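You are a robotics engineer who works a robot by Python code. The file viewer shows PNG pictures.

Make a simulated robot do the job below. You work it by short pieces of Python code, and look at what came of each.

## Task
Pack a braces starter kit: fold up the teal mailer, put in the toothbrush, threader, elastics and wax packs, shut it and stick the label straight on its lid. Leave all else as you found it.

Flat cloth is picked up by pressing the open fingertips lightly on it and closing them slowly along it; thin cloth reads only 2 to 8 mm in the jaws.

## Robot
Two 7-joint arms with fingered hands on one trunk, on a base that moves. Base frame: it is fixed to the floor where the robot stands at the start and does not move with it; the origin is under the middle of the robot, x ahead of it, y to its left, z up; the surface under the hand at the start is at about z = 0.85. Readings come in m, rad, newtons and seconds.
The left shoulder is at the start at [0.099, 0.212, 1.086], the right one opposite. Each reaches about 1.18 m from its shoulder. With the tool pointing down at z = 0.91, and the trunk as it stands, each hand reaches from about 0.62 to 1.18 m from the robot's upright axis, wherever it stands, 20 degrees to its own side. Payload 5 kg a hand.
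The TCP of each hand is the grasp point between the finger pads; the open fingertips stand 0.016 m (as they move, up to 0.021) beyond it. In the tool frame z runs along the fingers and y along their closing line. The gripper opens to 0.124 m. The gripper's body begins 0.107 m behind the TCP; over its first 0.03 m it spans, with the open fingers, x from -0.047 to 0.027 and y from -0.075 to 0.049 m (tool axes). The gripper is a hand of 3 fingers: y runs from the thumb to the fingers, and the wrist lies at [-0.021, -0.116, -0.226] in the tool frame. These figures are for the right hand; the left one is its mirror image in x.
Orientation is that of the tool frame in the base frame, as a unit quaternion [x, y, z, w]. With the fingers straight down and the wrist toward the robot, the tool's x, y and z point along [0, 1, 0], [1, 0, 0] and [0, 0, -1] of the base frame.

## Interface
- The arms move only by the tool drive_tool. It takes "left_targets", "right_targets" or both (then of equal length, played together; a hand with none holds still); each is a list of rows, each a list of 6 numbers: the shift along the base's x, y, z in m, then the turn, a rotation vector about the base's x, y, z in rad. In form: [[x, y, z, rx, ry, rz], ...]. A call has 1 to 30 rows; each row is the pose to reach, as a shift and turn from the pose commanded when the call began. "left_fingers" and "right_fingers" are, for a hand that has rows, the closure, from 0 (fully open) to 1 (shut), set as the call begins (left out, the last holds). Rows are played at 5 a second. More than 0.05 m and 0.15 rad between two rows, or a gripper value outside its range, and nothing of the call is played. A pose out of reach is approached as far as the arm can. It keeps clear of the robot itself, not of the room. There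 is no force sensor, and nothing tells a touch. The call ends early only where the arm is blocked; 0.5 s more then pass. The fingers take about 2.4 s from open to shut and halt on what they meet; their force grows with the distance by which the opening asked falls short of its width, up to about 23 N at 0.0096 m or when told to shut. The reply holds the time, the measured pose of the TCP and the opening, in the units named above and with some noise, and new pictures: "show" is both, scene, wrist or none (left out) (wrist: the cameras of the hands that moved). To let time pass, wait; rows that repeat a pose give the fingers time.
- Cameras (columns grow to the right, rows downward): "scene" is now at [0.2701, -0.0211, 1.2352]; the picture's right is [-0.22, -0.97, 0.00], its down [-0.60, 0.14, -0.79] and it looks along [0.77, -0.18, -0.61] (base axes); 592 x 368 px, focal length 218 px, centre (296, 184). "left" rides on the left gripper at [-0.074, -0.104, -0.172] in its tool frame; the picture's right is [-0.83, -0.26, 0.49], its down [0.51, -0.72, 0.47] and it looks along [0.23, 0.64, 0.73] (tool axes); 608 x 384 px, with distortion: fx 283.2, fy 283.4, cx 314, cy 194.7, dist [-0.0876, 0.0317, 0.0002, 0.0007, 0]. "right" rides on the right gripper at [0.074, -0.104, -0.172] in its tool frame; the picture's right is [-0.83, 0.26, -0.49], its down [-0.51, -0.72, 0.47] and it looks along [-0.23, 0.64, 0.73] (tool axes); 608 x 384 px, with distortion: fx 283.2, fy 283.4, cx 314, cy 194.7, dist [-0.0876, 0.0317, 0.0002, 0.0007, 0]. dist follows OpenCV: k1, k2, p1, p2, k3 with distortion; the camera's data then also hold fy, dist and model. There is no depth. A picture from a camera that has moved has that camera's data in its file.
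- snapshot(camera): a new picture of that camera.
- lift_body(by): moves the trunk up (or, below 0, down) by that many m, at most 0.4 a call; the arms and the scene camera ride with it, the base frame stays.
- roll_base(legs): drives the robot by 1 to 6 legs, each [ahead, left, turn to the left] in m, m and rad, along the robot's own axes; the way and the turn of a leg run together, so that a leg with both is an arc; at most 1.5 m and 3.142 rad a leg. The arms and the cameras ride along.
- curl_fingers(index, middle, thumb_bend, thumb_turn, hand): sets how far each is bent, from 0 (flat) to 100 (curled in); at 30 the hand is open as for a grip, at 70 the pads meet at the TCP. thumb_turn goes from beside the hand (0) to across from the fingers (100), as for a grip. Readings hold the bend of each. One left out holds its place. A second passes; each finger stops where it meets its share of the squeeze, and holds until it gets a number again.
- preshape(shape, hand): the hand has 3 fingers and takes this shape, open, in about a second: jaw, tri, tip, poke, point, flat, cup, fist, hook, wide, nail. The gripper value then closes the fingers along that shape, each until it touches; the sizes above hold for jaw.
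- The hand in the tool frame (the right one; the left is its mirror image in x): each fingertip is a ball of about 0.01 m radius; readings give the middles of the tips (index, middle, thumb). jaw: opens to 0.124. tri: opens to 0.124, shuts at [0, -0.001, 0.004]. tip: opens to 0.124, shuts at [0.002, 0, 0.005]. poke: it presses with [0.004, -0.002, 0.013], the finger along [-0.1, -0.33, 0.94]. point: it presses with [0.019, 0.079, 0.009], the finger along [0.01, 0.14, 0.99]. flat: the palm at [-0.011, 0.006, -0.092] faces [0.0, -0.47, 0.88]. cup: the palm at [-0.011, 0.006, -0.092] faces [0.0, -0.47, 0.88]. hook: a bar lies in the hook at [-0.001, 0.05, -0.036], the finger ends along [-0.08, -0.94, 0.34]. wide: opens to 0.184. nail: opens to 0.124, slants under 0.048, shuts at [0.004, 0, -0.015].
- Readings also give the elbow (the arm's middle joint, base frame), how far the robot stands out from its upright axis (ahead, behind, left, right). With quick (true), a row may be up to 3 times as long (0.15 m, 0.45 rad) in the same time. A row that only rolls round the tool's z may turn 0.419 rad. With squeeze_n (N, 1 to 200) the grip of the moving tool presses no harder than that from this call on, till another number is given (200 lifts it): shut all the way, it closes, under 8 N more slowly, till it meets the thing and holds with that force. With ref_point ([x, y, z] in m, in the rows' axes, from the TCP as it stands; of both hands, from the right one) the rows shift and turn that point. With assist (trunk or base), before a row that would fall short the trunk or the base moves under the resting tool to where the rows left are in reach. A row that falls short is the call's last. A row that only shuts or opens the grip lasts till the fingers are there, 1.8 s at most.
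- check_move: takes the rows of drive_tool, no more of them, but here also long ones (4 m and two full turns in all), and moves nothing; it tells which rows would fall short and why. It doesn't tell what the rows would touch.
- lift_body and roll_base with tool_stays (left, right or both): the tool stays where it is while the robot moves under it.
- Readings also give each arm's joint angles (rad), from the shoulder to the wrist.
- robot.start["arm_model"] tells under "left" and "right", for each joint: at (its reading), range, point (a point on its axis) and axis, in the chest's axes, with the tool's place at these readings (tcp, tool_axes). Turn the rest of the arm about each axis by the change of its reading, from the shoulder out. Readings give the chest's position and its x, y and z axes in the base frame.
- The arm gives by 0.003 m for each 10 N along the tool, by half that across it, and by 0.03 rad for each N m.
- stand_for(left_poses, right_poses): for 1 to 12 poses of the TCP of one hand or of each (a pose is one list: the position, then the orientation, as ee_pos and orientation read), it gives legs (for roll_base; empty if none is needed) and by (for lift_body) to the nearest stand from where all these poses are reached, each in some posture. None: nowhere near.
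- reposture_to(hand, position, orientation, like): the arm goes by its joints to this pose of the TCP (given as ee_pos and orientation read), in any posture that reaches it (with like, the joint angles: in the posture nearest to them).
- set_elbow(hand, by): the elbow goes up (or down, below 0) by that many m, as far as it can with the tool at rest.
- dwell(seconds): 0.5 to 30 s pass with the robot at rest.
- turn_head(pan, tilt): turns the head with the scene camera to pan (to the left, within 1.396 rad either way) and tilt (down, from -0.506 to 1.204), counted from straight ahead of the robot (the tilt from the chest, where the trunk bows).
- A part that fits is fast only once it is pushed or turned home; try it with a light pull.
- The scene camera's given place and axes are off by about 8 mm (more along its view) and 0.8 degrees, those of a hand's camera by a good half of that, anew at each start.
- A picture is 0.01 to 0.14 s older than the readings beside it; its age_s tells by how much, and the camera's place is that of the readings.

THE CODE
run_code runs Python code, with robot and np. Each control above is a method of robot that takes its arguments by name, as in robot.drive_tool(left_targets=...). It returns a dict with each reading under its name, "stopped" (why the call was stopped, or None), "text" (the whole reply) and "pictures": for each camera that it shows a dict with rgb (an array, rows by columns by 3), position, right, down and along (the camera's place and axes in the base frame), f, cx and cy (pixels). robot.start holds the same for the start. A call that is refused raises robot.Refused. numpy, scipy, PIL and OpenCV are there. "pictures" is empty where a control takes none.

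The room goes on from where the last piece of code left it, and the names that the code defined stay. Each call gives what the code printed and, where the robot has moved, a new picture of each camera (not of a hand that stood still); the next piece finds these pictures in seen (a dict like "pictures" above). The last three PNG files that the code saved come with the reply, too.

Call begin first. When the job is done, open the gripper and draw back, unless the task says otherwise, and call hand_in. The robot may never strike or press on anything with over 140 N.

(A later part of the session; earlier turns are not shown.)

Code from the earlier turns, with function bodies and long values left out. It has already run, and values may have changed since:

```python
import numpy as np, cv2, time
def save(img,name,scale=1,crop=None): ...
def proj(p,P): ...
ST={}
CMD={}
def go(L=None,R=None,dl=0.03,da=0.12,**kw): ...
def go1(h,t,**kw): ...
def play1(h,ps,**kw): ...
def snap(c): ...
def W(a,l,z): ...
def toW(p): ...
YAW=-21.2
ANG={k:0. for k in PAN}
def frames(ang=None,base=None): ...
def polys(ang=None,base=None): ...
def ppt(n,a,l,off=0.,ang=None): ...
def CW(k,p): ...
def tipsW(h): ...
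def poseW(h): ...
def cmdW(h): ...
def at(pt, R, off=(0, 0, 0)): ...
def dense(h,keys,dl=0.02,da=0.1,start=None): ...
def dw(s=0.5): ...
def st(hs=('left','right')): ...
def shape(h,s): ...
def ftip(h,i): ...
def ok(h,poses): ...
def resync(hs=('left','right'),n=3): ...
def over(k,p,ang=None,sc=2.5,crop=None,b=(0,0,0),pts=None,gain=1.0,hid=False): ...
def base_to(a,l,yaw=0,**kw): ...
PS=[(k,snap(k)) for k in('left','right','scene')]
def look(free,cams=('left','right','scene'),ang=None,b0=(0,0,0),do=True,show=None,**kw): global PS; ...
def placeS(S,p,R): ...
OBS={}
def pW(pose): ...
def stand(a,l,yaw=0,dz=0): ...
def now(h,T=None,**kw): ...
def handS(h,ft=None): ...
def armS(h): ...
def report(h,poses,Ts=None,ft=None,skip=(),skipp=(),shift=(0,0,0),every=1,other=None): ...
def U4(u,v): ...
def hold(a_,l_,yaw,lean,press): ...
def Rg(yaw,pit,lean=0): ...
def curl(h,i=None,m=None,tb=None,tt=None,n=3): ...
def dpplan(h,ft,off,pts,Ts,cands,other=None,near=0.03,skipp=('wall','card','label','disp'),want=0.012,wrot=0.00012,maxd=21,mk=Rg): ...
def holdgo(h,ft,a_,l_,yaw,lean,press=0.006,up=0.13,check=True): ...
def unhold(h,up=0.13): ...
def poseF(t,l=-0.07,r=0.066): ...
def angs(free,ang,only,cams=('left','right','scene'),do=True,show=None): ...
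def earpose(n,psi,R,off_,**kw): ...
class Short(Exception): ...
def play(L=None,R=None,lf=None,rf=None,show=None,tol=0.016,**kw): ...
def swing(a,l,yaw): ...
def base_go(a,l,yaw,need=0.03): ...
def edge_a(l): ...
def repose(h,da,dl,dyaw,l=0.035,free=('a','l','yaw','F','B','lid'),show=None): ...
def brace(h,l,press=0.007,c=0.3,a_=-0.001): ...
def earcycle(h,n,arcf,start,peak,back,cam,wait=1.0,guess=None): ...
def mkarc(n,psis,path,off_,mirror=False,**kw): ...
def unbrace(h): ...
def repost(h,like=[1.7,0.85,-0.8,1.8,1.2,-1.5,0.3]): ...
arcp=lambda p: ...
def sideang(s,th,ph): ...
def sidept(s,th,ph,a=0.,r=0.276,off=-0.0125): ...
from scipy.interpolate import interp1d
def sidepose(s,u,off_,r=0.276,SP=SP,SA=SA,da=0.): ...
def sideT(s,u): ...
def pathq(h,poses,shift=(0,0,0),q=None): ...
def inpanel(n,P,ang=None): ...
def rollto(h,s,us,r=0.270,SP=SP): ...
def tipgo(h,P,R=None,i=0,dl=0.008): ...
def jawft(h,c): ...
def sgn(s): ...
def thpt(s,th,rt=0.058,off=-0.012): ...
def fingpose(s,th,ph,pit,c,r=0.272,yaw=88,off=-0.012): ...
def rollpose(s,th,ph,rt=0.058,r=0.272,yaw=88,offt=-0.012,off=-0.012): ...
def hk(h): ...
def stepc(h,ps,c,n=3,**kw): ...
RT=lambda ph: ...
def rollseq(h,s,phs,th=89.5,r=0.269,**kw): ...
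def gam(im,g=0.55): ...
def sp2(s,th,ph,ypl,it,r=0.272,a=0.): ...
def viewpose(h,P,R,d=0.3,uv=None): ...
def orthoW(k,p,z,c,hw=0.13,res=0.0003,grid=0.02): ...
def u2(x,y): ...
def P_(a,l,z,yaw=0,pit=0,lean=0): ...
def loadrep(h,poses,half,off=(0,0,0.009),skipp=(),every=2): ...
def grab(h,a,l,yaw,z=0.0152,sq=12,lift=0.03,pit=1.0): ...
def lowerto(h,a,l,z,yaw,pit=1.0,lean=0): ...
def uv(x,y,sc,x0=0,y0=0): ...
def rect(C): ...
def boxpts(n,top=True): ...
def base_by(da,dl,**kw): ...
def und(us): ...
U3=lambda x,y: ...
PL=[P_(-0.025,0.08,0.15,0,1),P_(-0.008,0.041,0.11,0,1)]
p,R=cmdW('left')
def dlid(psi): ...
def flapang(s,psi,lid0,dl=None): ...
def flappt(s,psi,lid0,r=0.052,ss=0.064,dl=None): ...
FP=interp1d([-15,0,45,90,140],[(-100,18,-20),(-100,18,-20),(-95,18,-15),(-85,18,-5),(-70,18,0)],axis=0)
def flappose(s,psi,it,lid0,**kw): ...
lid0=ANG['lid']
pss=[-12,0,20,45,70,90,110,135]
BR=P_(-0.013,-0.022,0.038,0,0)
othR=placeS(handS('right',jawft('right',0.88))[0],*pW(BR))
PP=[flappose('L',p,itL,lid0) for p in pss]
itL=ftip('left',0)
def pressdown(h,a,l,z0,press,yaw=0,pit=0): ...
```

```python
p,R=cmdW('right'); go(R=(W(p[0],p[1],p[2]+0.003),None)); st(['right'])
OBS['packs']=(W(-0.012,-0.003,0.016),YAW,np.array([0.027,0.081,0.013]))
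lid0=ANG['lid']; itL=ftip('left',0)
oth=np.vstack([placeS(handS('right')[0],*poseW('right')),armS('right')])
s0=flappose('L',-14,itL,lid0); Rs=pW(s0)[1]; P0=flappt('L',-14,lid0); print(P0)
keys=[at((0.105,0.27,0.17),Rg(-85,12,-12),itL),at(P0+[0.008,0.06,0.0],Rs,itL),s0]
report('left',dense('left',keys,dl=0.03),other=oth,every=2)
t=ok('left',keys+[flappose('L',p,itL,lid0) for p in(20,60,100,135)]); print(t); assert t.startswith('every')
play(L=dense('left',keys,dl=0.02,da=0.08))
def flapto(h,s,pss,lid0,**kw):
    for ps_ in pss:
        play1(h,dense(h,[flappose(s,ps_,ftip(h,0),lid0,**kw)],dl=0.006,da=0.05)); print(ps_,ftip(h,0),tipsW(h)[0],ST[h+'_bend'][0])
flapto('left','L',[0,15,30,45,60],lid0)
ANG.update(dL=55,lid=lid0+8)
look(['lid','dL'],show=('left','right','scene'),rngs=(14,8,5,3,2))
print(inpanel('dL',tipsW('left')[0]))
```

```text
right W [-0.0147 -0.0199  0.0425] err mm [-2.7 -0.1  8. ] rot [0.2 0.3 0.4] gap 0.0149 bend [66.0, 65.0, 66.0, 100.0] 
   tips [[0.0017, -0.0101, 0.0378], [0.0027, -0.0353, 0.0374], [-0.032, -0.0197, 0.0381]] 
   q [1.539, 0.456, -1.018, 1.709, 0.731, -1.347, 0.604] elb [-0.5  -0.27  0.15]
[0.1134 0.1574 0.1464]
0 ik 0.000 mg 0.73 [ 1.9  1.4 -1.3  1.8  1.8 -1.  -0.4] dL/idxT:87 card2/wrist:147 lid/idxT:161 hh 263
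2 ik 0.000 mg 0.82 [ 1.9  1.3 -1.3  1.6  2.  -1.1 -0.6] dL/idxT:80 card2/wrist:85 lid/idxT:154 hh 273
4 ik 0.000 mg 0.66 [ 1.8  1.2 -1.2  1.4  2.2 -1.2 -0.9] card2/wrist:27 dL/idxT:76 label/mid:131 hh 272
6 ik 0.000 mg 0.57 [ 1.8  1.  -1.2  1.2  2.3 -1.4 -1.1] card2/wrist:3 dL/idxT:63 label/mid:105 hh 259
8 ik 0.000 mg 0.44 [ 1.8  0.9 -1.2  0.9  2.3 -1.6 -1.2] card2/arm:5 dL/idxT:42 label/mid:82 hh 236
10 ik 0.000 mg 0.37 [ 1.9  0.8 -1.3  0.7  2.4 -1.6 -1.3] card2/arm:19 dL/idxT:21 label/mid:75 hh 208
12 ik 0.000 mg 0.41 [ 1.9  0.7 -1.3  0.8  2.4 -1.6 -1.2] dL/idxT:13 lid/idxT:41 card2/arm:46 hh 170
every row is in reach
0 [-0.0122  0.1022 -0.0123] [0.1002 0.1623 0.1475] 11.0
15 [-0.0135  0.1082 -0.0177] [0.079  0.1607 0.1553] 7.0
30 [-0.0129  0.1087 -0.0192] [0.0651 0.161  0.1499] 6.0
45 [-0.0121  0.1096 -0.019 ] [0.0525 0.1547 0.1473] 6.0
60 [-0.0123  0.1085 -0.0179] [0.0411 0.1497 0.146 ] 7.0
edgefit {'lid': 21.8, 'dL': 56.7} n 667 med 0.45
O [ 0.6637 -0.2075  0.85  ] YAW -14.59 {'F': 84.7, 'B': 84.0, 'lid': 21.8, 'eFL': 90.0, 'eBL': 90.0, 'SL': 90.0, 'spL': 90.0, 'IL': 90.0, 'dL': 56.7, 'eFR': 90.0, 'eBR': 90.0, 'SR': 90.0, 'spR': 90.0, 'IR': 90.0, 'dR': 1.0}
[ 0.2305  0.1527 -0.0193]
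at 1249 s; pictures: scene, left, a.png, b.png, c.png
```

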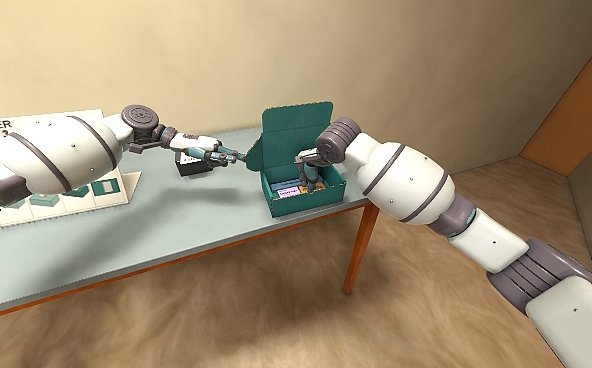

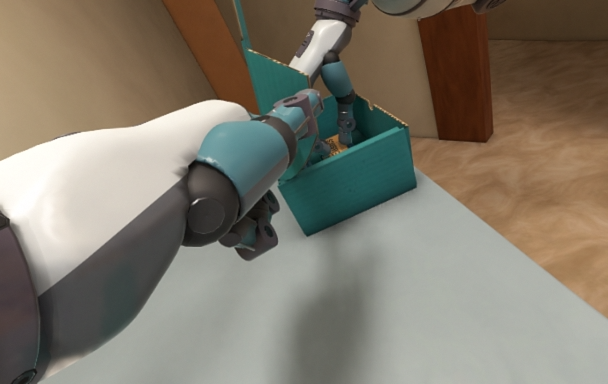

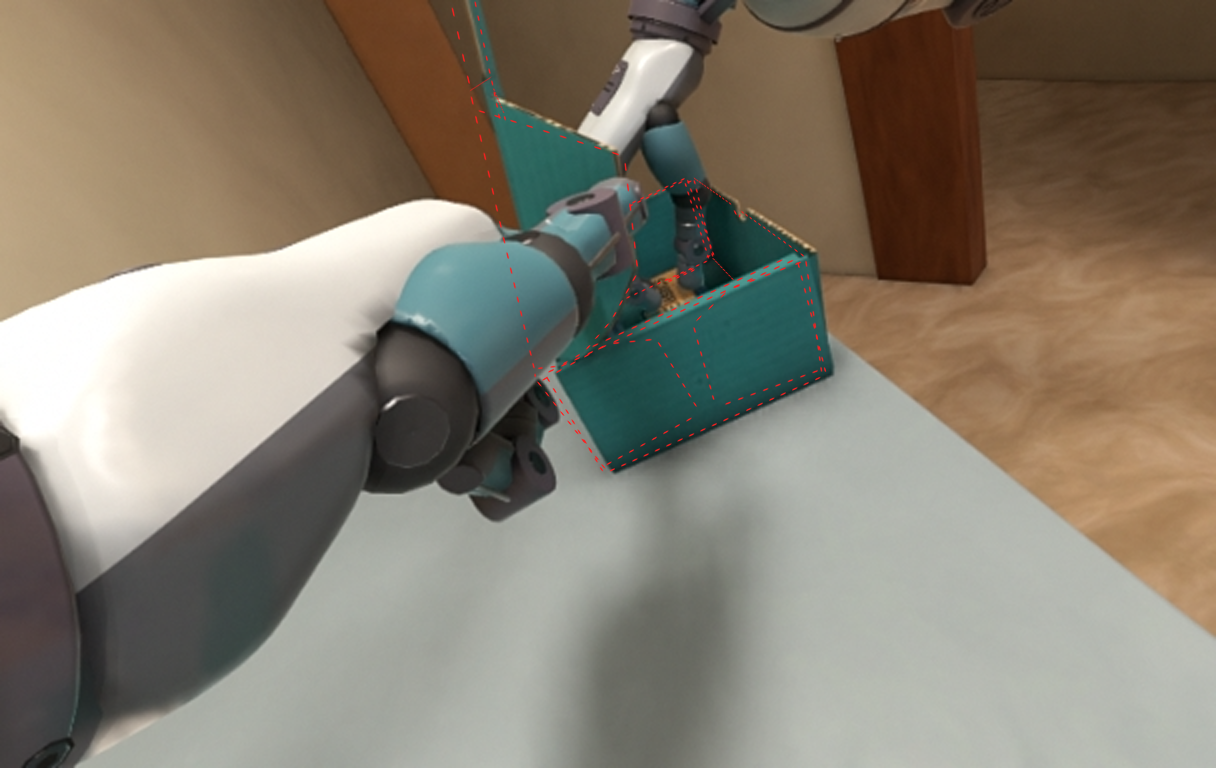

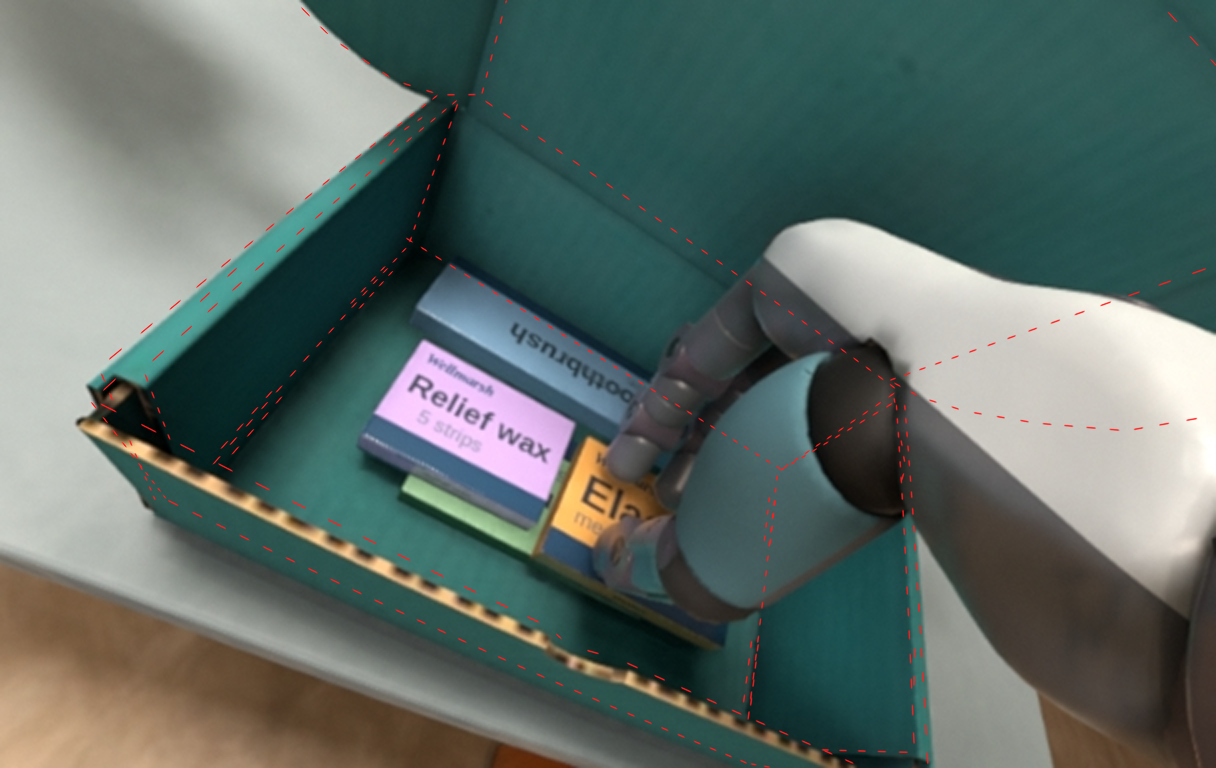

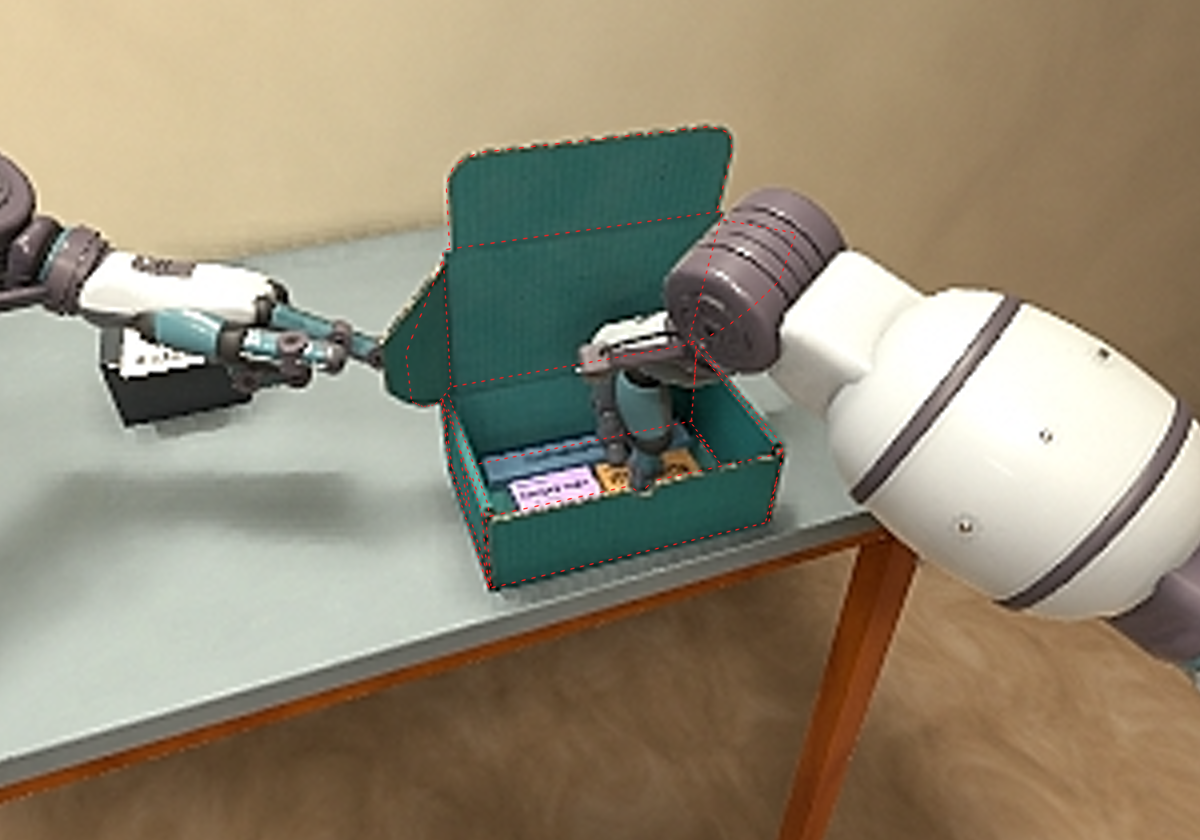

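```python
ANG.update(dL=44,B=89,lid=15)
look(['a','l','yaw','B','lid','dL'],show=('left','scene'),rngs=(14,8,5,3,2))
print(inpanel('dL',tipsW('left')[0]))
ps=snap('scene'); save(over('scene',ps,sc=4,crop=(0,90,220,240),pts=[toW((0.938,0.305,0.85)),toW((1.019,0.70,0.85))]),'b.png')
```

```text
edgefit {'a': -4.8, 'l': -1.0, 'yaw': 0.4, 'B': 89.7, 'lid': 13.7, 'dL': 38.4} n 750 med 0.35
O [ 0.6589 -0.2072  0.85  ] YAW -14.21 {'F': 84.7, 'B': 89.7, 'lid': 13.7, 'eFL': 90.0, 'eBL': 90.0, 'SL': 90.0, 'spL': 90.0, 'IL': 90.0, 'dL': 38.4, 'eFR': 90.0, 'eBR': 90.0, 'SR': 90.0, 'spR': 90.0, 'IR': 90.0, 'dR': 1.0}
[ 0.2257  0.1506 -0.0138]
at 1249 s; pictures: a.png, c.png, b.png
```

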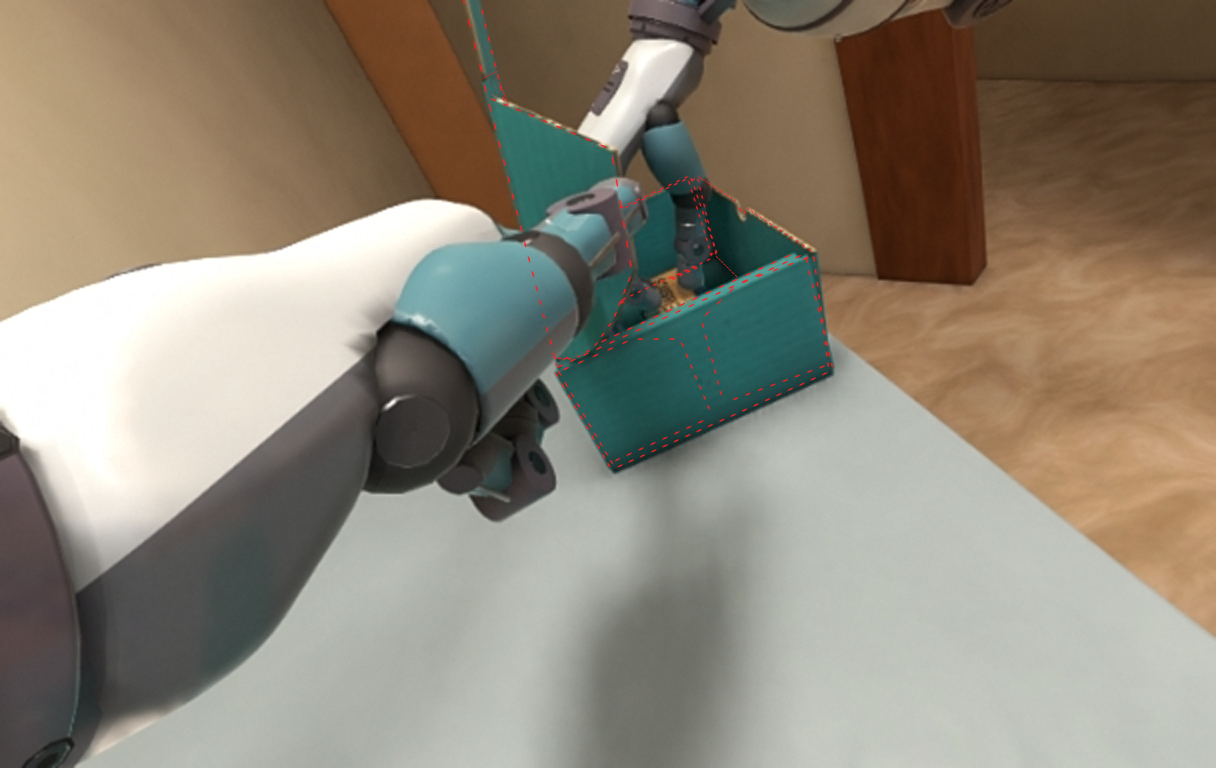

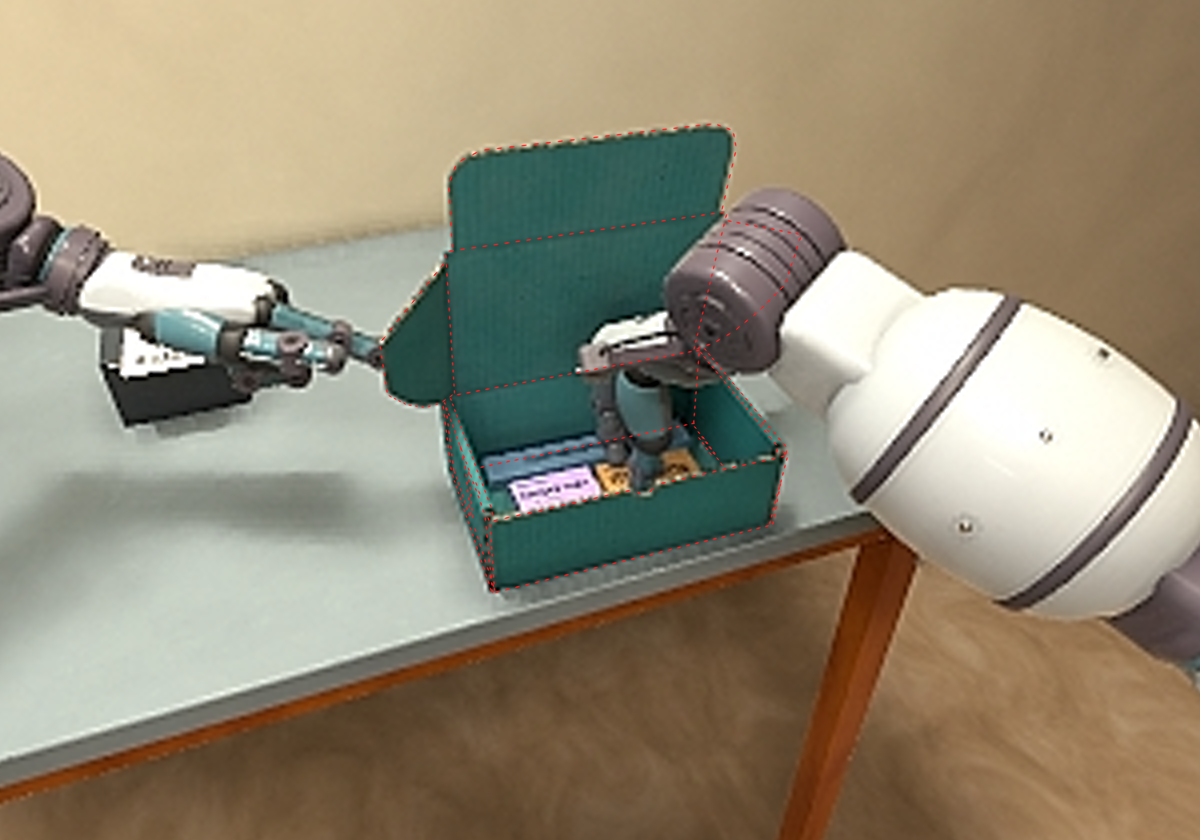

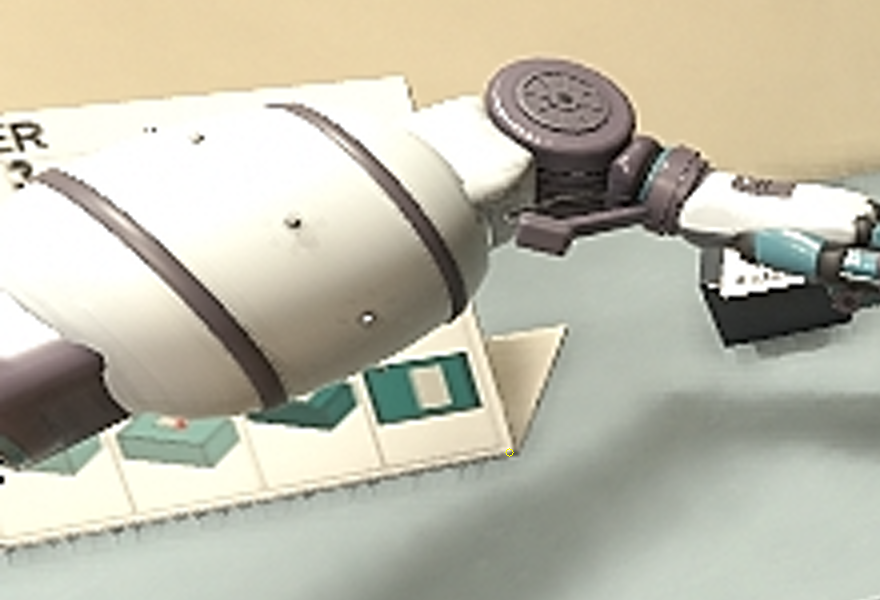

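```python
def flapstep(h,s,lst,r=0.052,ss=0.064):
    for ps_,tot in lst:
        play1(h,dense(h,[flappose(s,ps_,ftip(h,0),0.,r=r,ss=ss,dl=tot-ANG['B'])],dl=0.005,da=0.05)); print(ps_,tot,ftip(h,0),tipsW(h)[0],ST[h+'_bend'][0])
flapstep('left','L',[(52,102)],r=0.045); flapstep('left','L',[(66,100),(80,97),(92,94),(102,91)],r=0.05)
ANG.update(dL=98,B=88,lid=4)
look(['B','lid','dL'],show=('left','right','scene'),rngs=(14,8,5,3,2))
print(inpanel('dL',tipsW('left')[0]))
```

```text
52 102 [-0.0112  0.1097 -0.0195] [0.0372 0.1488 0.1442] 6.0
66 100 [-0.0099  0.1084 -0.0192] [0.0275 0.1459 0.1438] 7.0
80 97 [-0.0134  0.1095 -0.0194] [0.0185 0.1313 0.1462] 6.0
92 94 [-0.0134  0.1095 -0.0194] [0.0207 0.1226 0.1476] 6.0
102 91 [-0.0134  0.1095 -0.0194] [0.0234 0.1135 0.149 ] 7.0
edgefit {'B': 96.2, 'lid': -2.8, 'dL': 104.9} n 672 med 0.47
O [ 0.6589 -0.2072  0.85  ] YAW -14.21 {'F': 84.7, 'B': 96.2, 'lid': -2.8, 'eFL': 90.0, 'eBL': 90.0, 'SL': 90.0, 'spL': 90.0, 'IL': 90.0, 'dL': 104.9, 'eFR': 90.0, 'eBR': 90.0, 'SR': 90.0, 'spR': 90.0, 'IR': 90.0, 'dR': 1.0}
[ 0.2264  0.1476 -0.0136]
at 1255 s; pictures: scene, left, a.png, b.png, c.png
```

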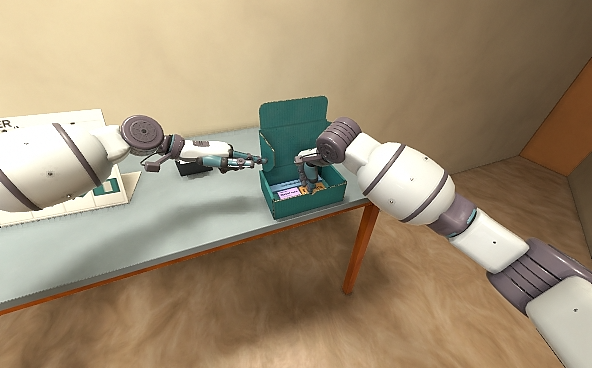

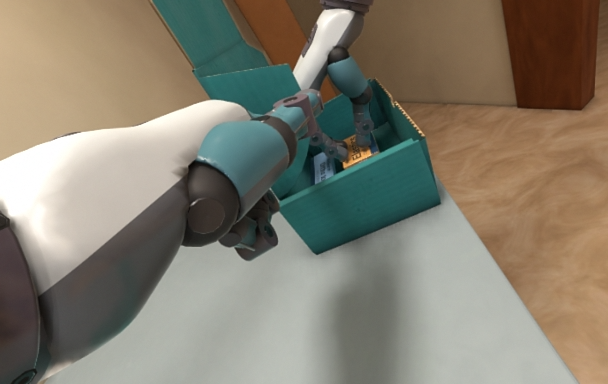

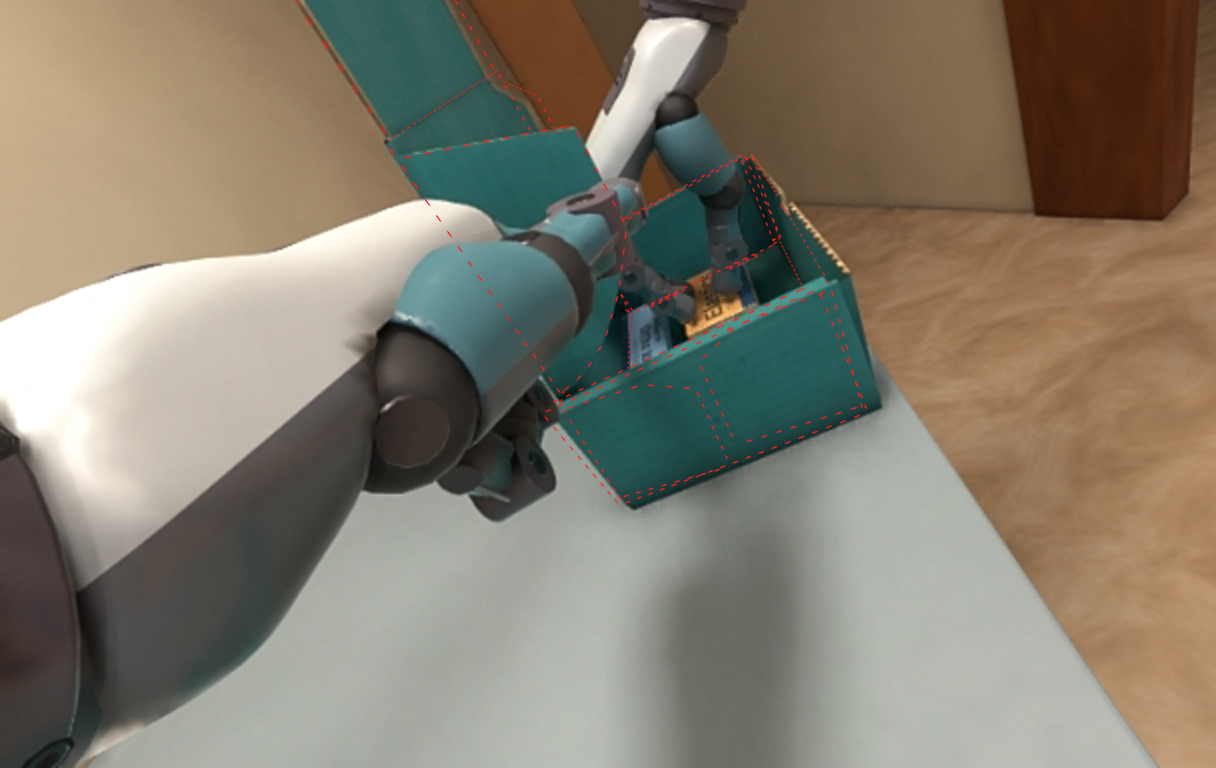

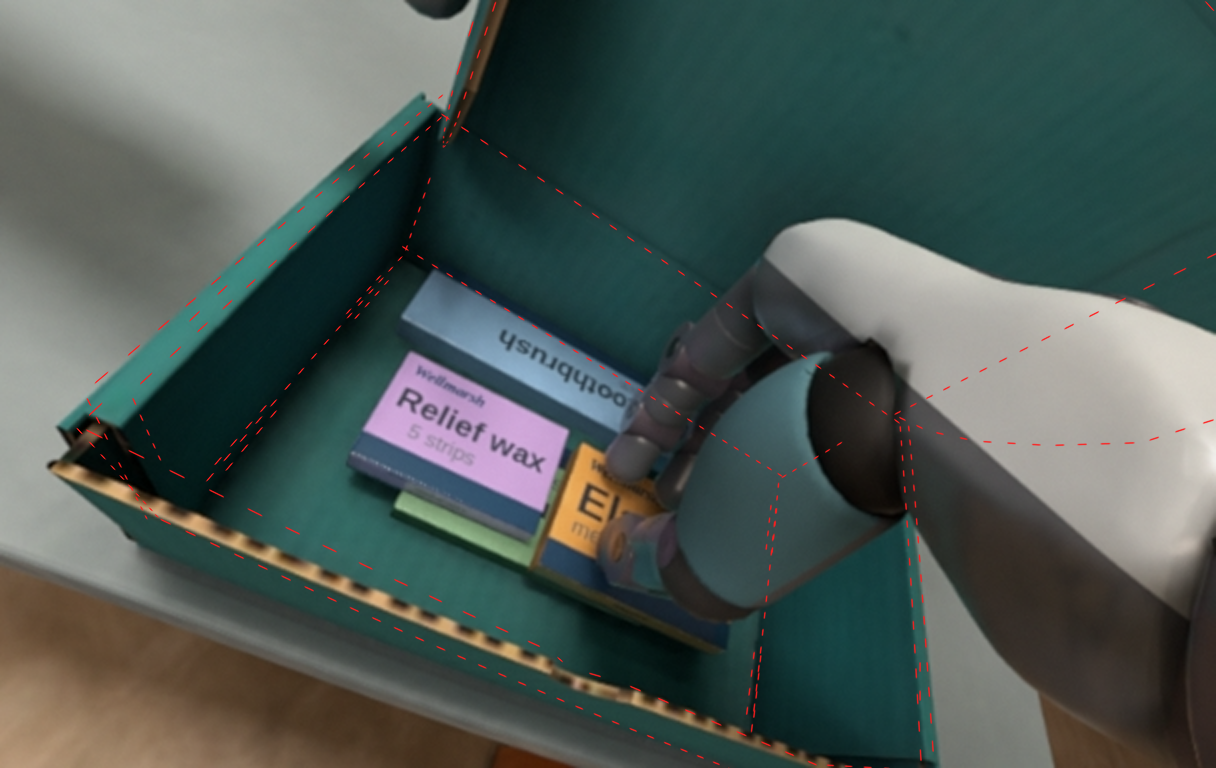

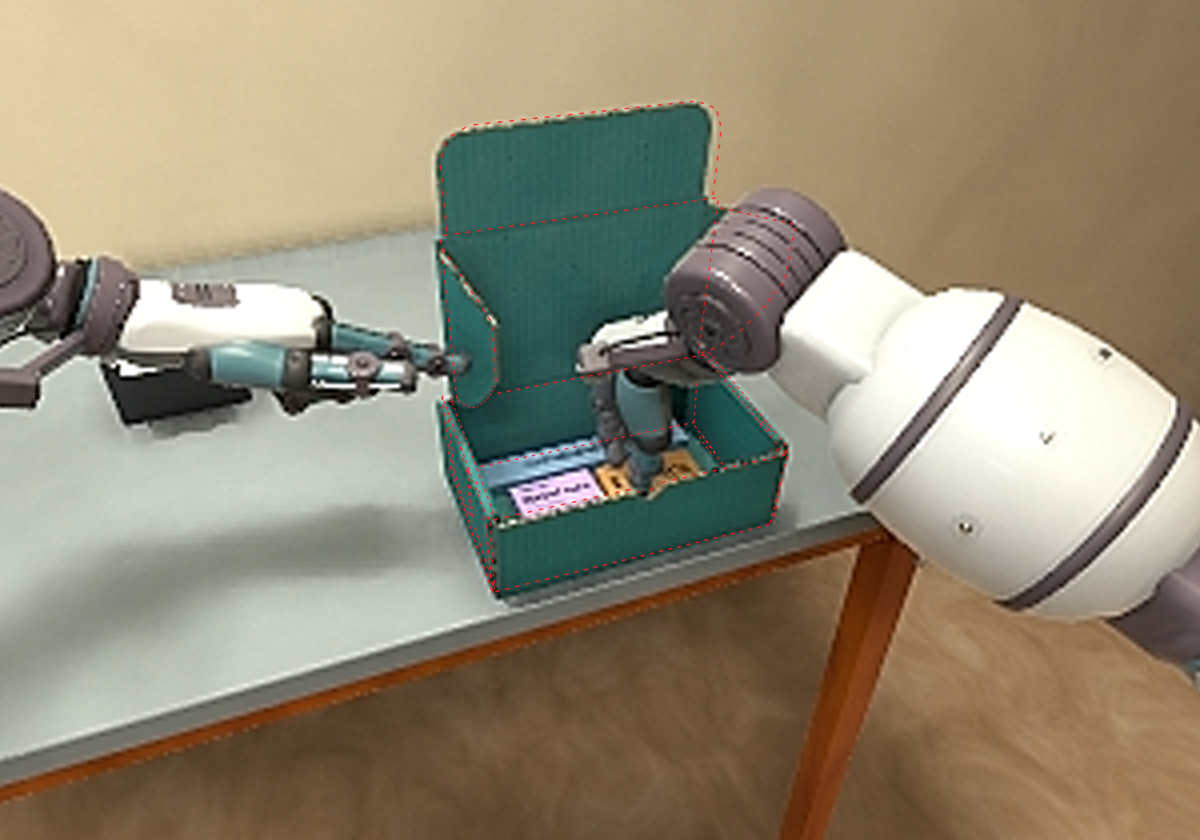

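```python
ANG.update(dL=103,B=89,lid=4)
look(['a','l','yaw','lid','dL'],rngs=(14,8,5,3,2)); print(inpanel('dL',tipsW('left')[0]))
flapstep('left','L',[(112,91),(122,89),(130,87),(136,86)],r=0.048)
ANG.update(dL=130,B=87,lid=-1)
look(['a','l','yaw','lid','dL'],show=('left','right','scene'),rngs=(14,8,5,3,2))
print(inpanel('dL',tipsW('left')[0]))
```

```text
edgefit {'a': -3.5, 'l': 1.7, 'yaw': 3.0, 'lid': 6.3, 'dL': 109.9} n 801 med 0.34
O [ 0.6559 -0.2048  0.85  ] YAW -11.21 {'F': 84.7, 'B': 89.0, 'lid': 6.3, 'eFL': 90.0, 'eBL': 90.0, 'SL': 90.0, 'spL': 90.0, 'IL': 90.0, 'dL': 109.9, 'eFR': 90.0, 'eBR': 90.0, 'SR': 90.0, 'spR': 90.0, 'IR': 90.0, 'dR': 1.0}
[ 0.2274  0.1462 -0.0134]
112 91 [-0.0135  0.1085 -0.0193] [0.0252 0.1052 0.1491] 6.0
122 89 [-0.0135  0.1085 -0.0193] [0.0302 0.0958 0.151 ] 7.0
130 87 [-0.0135  0.1085 -0.0193] [0.0339 0.0907 0.1514] 7.0
136 86 [-0.0135  0.1085 -0.0193] [0.0385 0.0853 0.1511] 7.0
edgefit {'a': 0.7, 'l': -0.2, 'yaw': 0.3, 'lid': 2.3, 'dL': 134.4} n 893 med 0.44
O [ 0.6566 -0.2051  0.85  ] YAW -10.91 {'F': 84.7, 'B': 87.0, 'lid': 2.3, 'eFL': 90.0, 'eBL': 90.0, 'SL': 90.0, 'spL': 90.0, 'IL': 90.0, 'dL': 134.4, 'eFR': 90.0, 'eBR': 90.0, 'SR': 90.0, 'spR': 90.0, 'IR': 90.0, 'dR': 1.0}
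[ 0.2252  0.1579 -0.0124]
at 1259 s; pictures: scene, left, a.png, b.png, c.png
```

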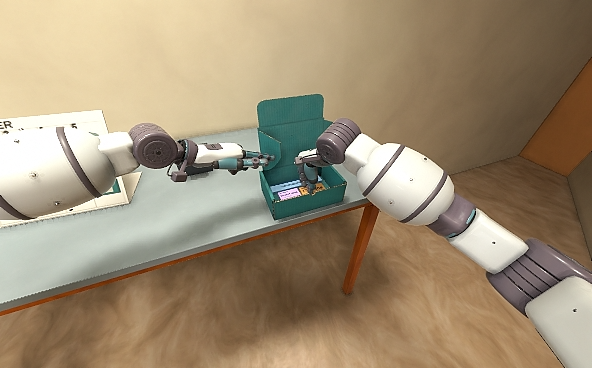

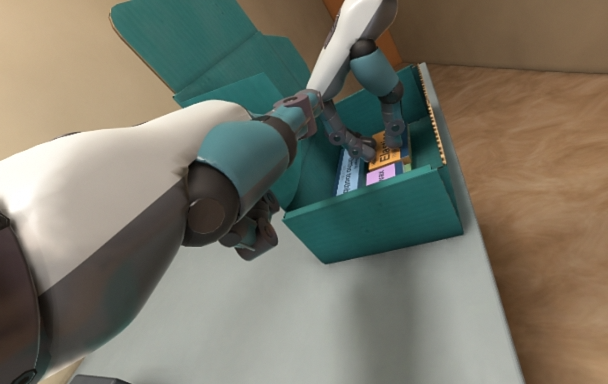

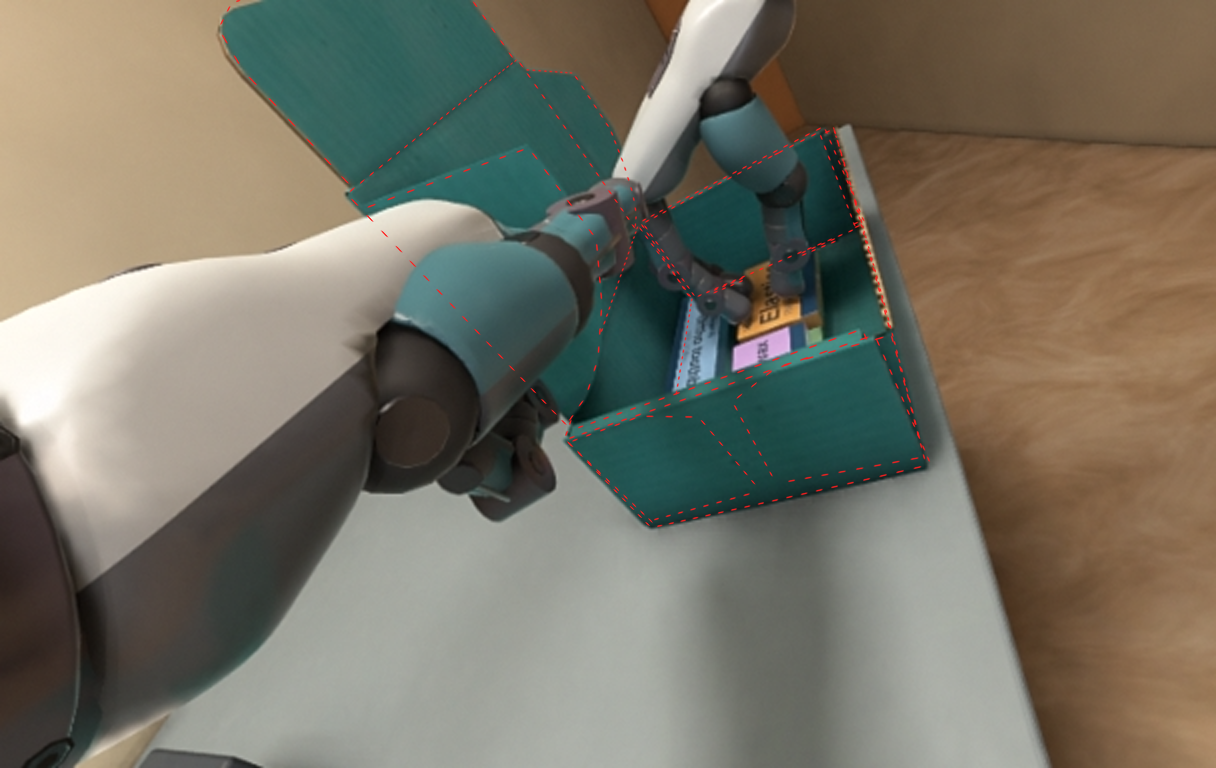

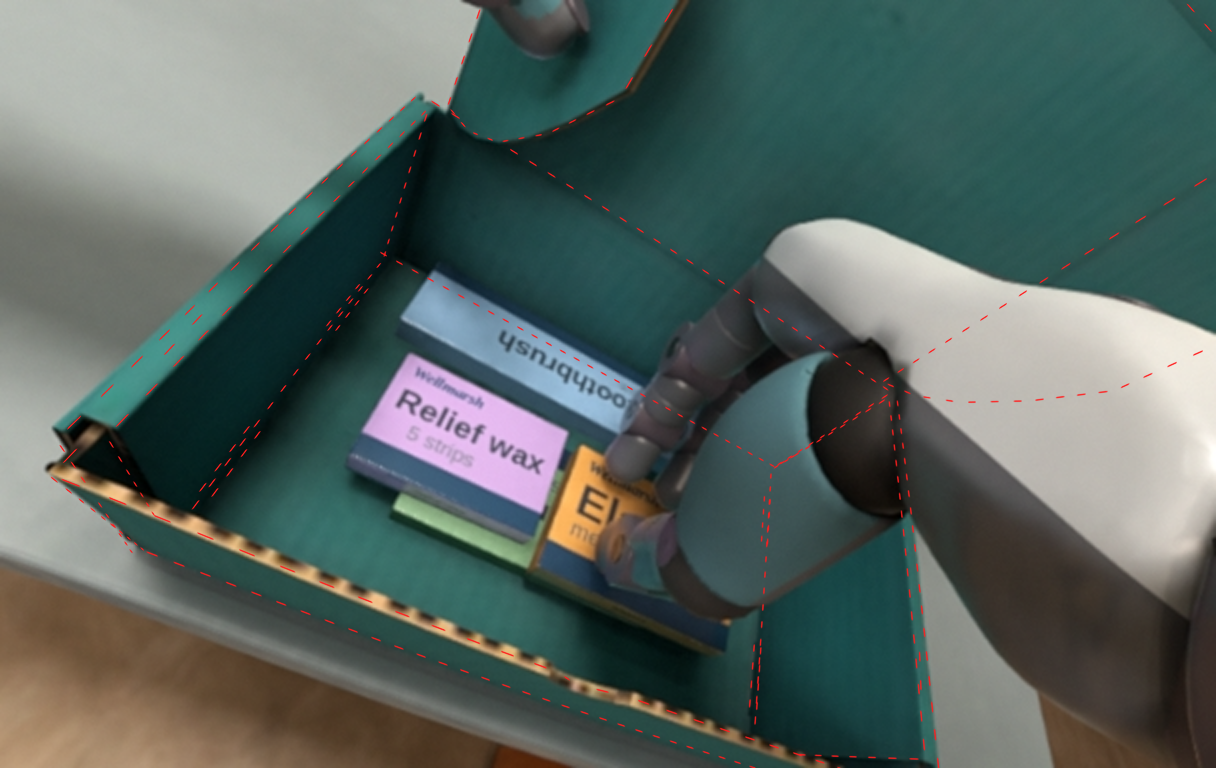

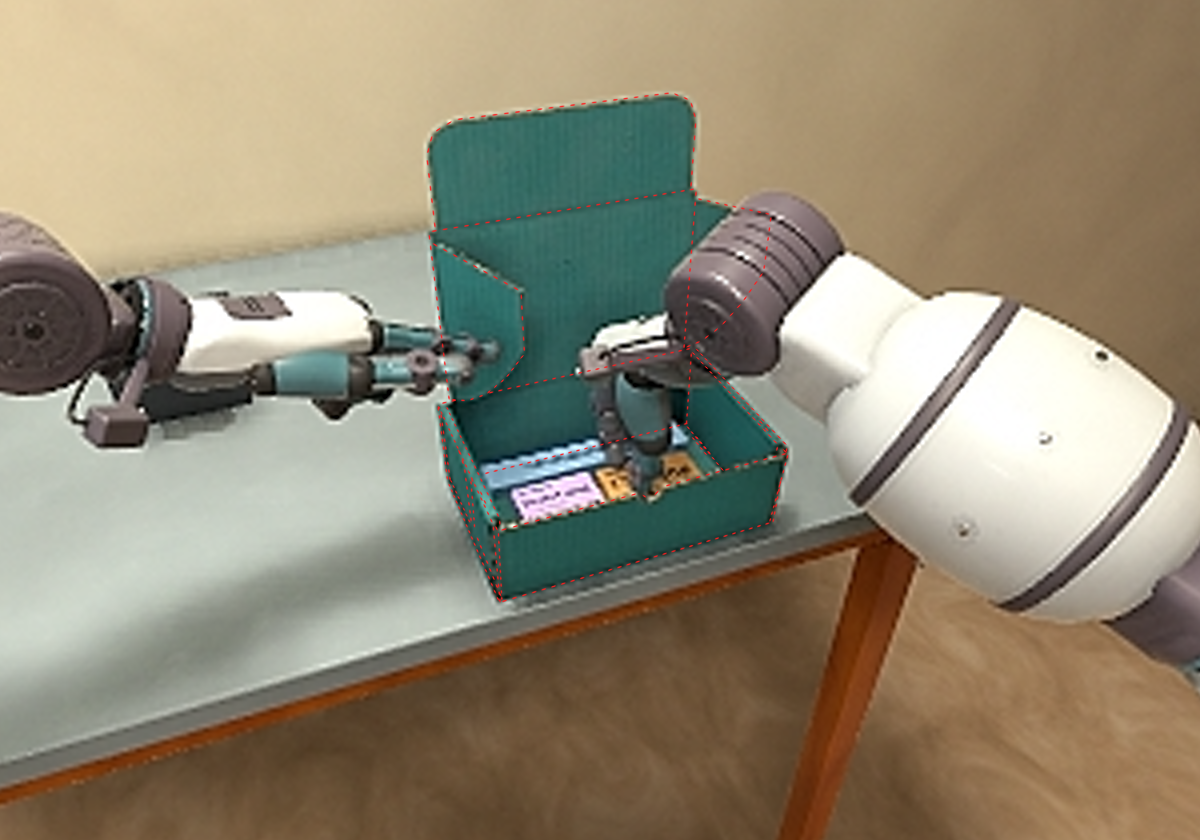

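```python
it_=ftip('left',0)
play(L=dense('left',[flappose('L',p,it_,0.,r=0.05,ss=0.064,dl=89-ANG['B']) for p in(120,105,90,75)],dl=0.008))
go(L=at((0.0,0.18,0.16),Rg(-75,15,-5),it_),dl=0.015); dw(1.0)
ANG.update(dL=90,B=86,lid=3)
look(['a','l','yaw','B','lid','dL'],show=('right','scene'),rngs=(14,8,5,3,2))
```

```text
edgefit {'a': -0.8, 'l': 0.0, 'yaw': -0.1, 'B': 90.5, 'lid': -2.3, 'dL': 80.1} n 855 med 0.35
O [ 0.6558 -0.2049  0.85  ] YAW -11.04 {'F': 84.7, 'B': 90.5, 'lid': -2.3, 'eFL': 90.0, 'eBL': 90.0, 'SL': 90.0, 'spL': 90.0, 'IL': 90.0, 'dL': 80.1, 'eFR': 90.0, 'eBR': 90.0, 'SR': 90.0, 'spR': 90.0, 'IR': 90.0, 'dR': 1.0}
at 1263 s; pictures: scene, left, b.png, c.png
```

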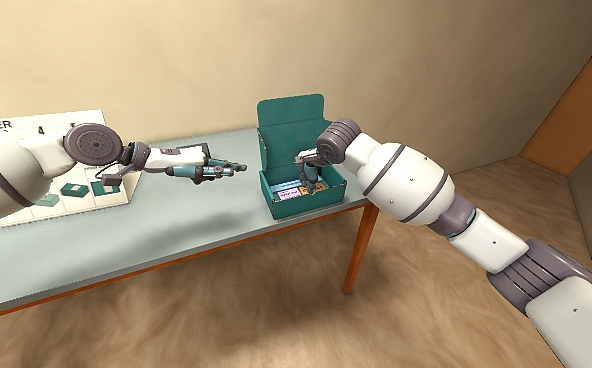

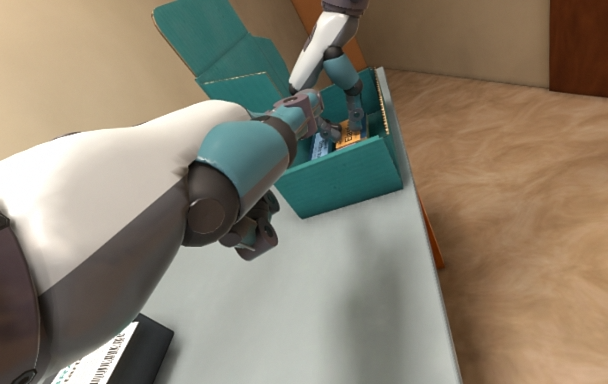

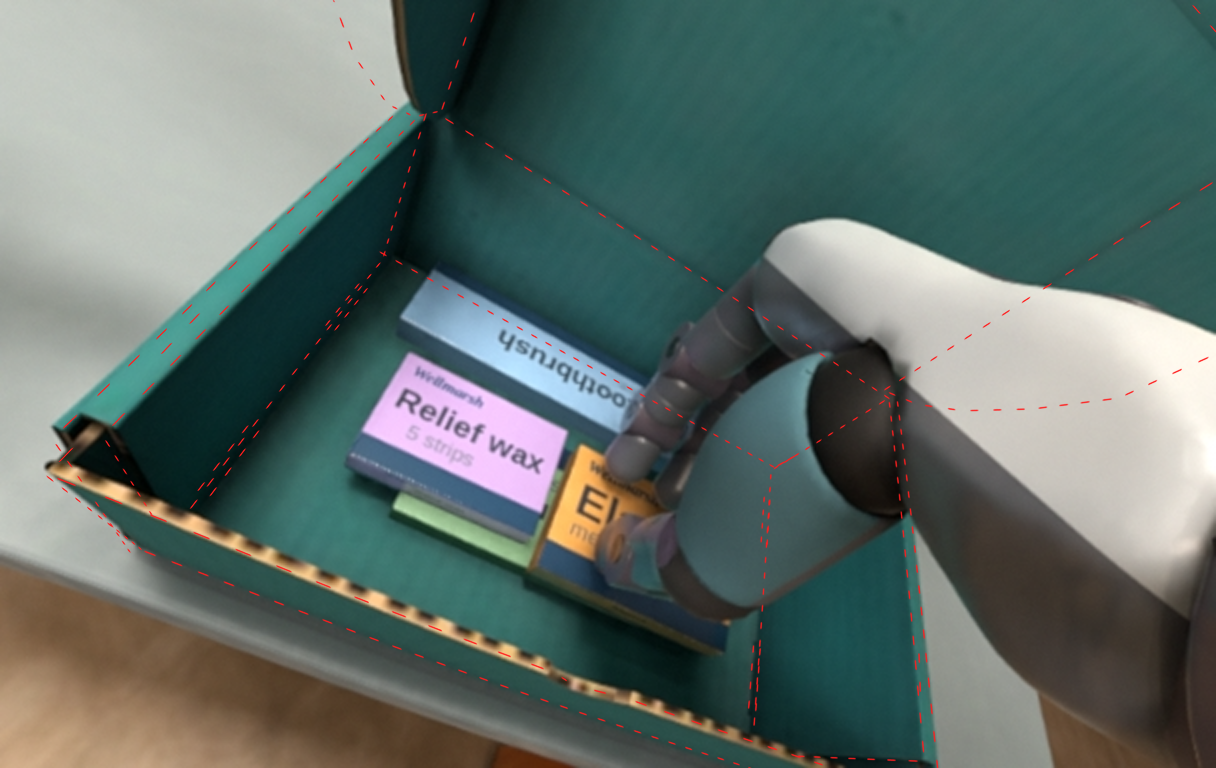

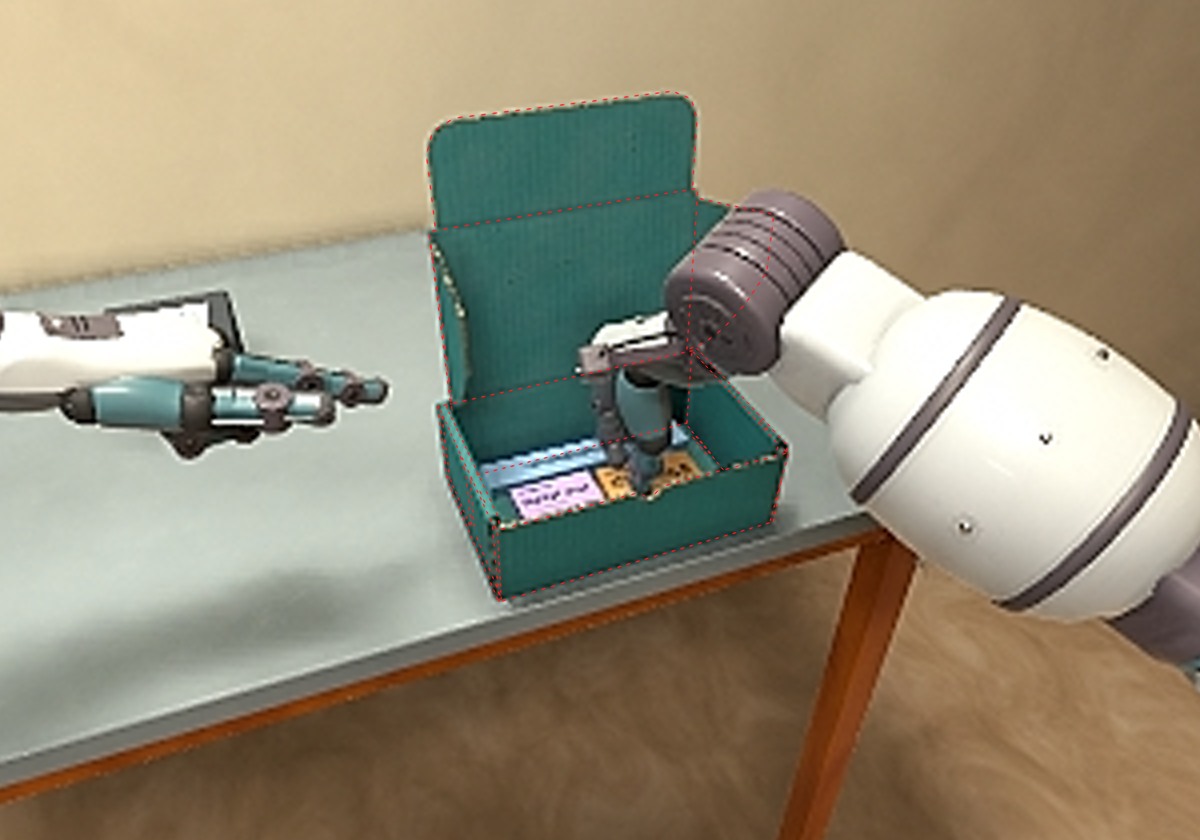

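```python
qs,qr=CW('scene',PS['scene']),CW('right',PS['right'])
for d in(80,86,92,98):
    P=polys({'dL':d})['dL']; u=(proj(qs,P[5])[0]-[150,70]+.5)*4
    E=proj(qr,np.vstack([np.linspace(P[i],P[i+1],20) for i in range(4)]))*2; k=np.abs(E[:,1]-5).argmin()
    print(d,u.round(0),E[k].round(0))
```

```text
Traceback (most recent call last):
  File "code187", line 1, in <module>
    qs,qr=CW('scene',PS['scene']),CW('right',PS['right'])
                     ~~^^^^^^^^^
TypeError: list indices must be integers or slices, not str
at 1263 s; pictures: none, as the robot has not moved
```

```python
qs,qr=CW('scene',snap('scene')),CW('right',snap('right'))
for d in(80,86,92,98):
    P=polys({'dL':d})['dL']; u=(proj(qs,P[5])[0]-[150,70]+.5)*4
    E=proj(qr,np.vstack([np.linspace(P[i],P[i+1],20) for i in range(4)]))*2; k=np.abs(E[:,1]-5).argmin()
    print(d,u.round(0),E[k].round(0))
```

```text
80 [442. 319.] [335.   6.]
86 [453. 318.] [356.   4.]
92 [464. 316.] [386.   4.]
98 [474. 313.] [422.  20.]
at 1263 s; pictures: none, as the robot has not moved
```

```python
ANG.update(dL=92.5,B=88,lid=0.2)
go(L=at((-0.04,0.22,0.19),Rg(-55,5,0),ftip('left',0)))
p,R=cmdW('right'); go(R=(W(p[0],p[1],0.06),None),dl=0.008); go(R=P_(-0.04,-0.03,0.15,0,3))
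shape('left','jaw'); go(L=CMD['left'],lf=0.88,squeeze_n=200)
print(edge_a(0.12),edge_a(-0.12))
repose('right',0.032,0.0,-0.5,l=-0.035)
print(edge_a(0.12),edge_a(-0.12)); st()
```

```text
-0.08750650389705525 -0.08958667041562327
every row is in reach
edgefit {'a': 31.5, 'l': -5.5, 'yaw': -3.6, 'F': 84.3, 'B': 85.6, 'lid': 5.3} n 574 med 0.29
O [ 0.6857 -0.2163  0.85  ] YAW -14.66 {'F': 84.3, 'B': 85.6, 'lid': 5.3, 'eFL': 90.0, 'eBL': 90.0, 'SL': 90.0, 'spL': 90.0, 'IL': 90.0, 'dL': 92.5, 'eFR': 90.0, 'eBR': 90.0, 'SR': 90.0, 'spR': 90.0, 'IR': 90.0, 'dR': 1.0}
-0.1268373063235345 -0.1137497018465547
left W [-0.1445  0.3125  0.1622] err mm [-2.6 -1.1  2.3] rot [-0. -0. -0.] gap 0.0163 bend [65.0, 65.0, 65.0, 100.0] 
   tips [[-0.1397, 0.2938, 0.1584], [-0.1223, 0.3078, 0.1587], [-0.1555, 0.3271, 0.1566]] 
   q [1.88, 1.464, -1.302, 2.353, 1.281, -0.96, 0.489] elb [-0.37  0.85  0.35]
right W [-0.0811 -0.0355  0.1571] err mm [-1.7 -1.5  2.9] rot [ 0.1 -0.2  0.2] gap 0.0423 bend [56.0, 56.0, 57.0, 100.0] 
   tips [[-0.0506, -0.0254, 0.1529], [-0.0492, -0.049, 0.1541], [-0.1131, -0.0372, 0.1513]] 
   q [1.625, 0.545, -0.925, 1.868, 0.869, -1.457, 0.579] elb [-0.53 -0.3   0.19]
at 1282 s; pictures: scene, right, left
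```

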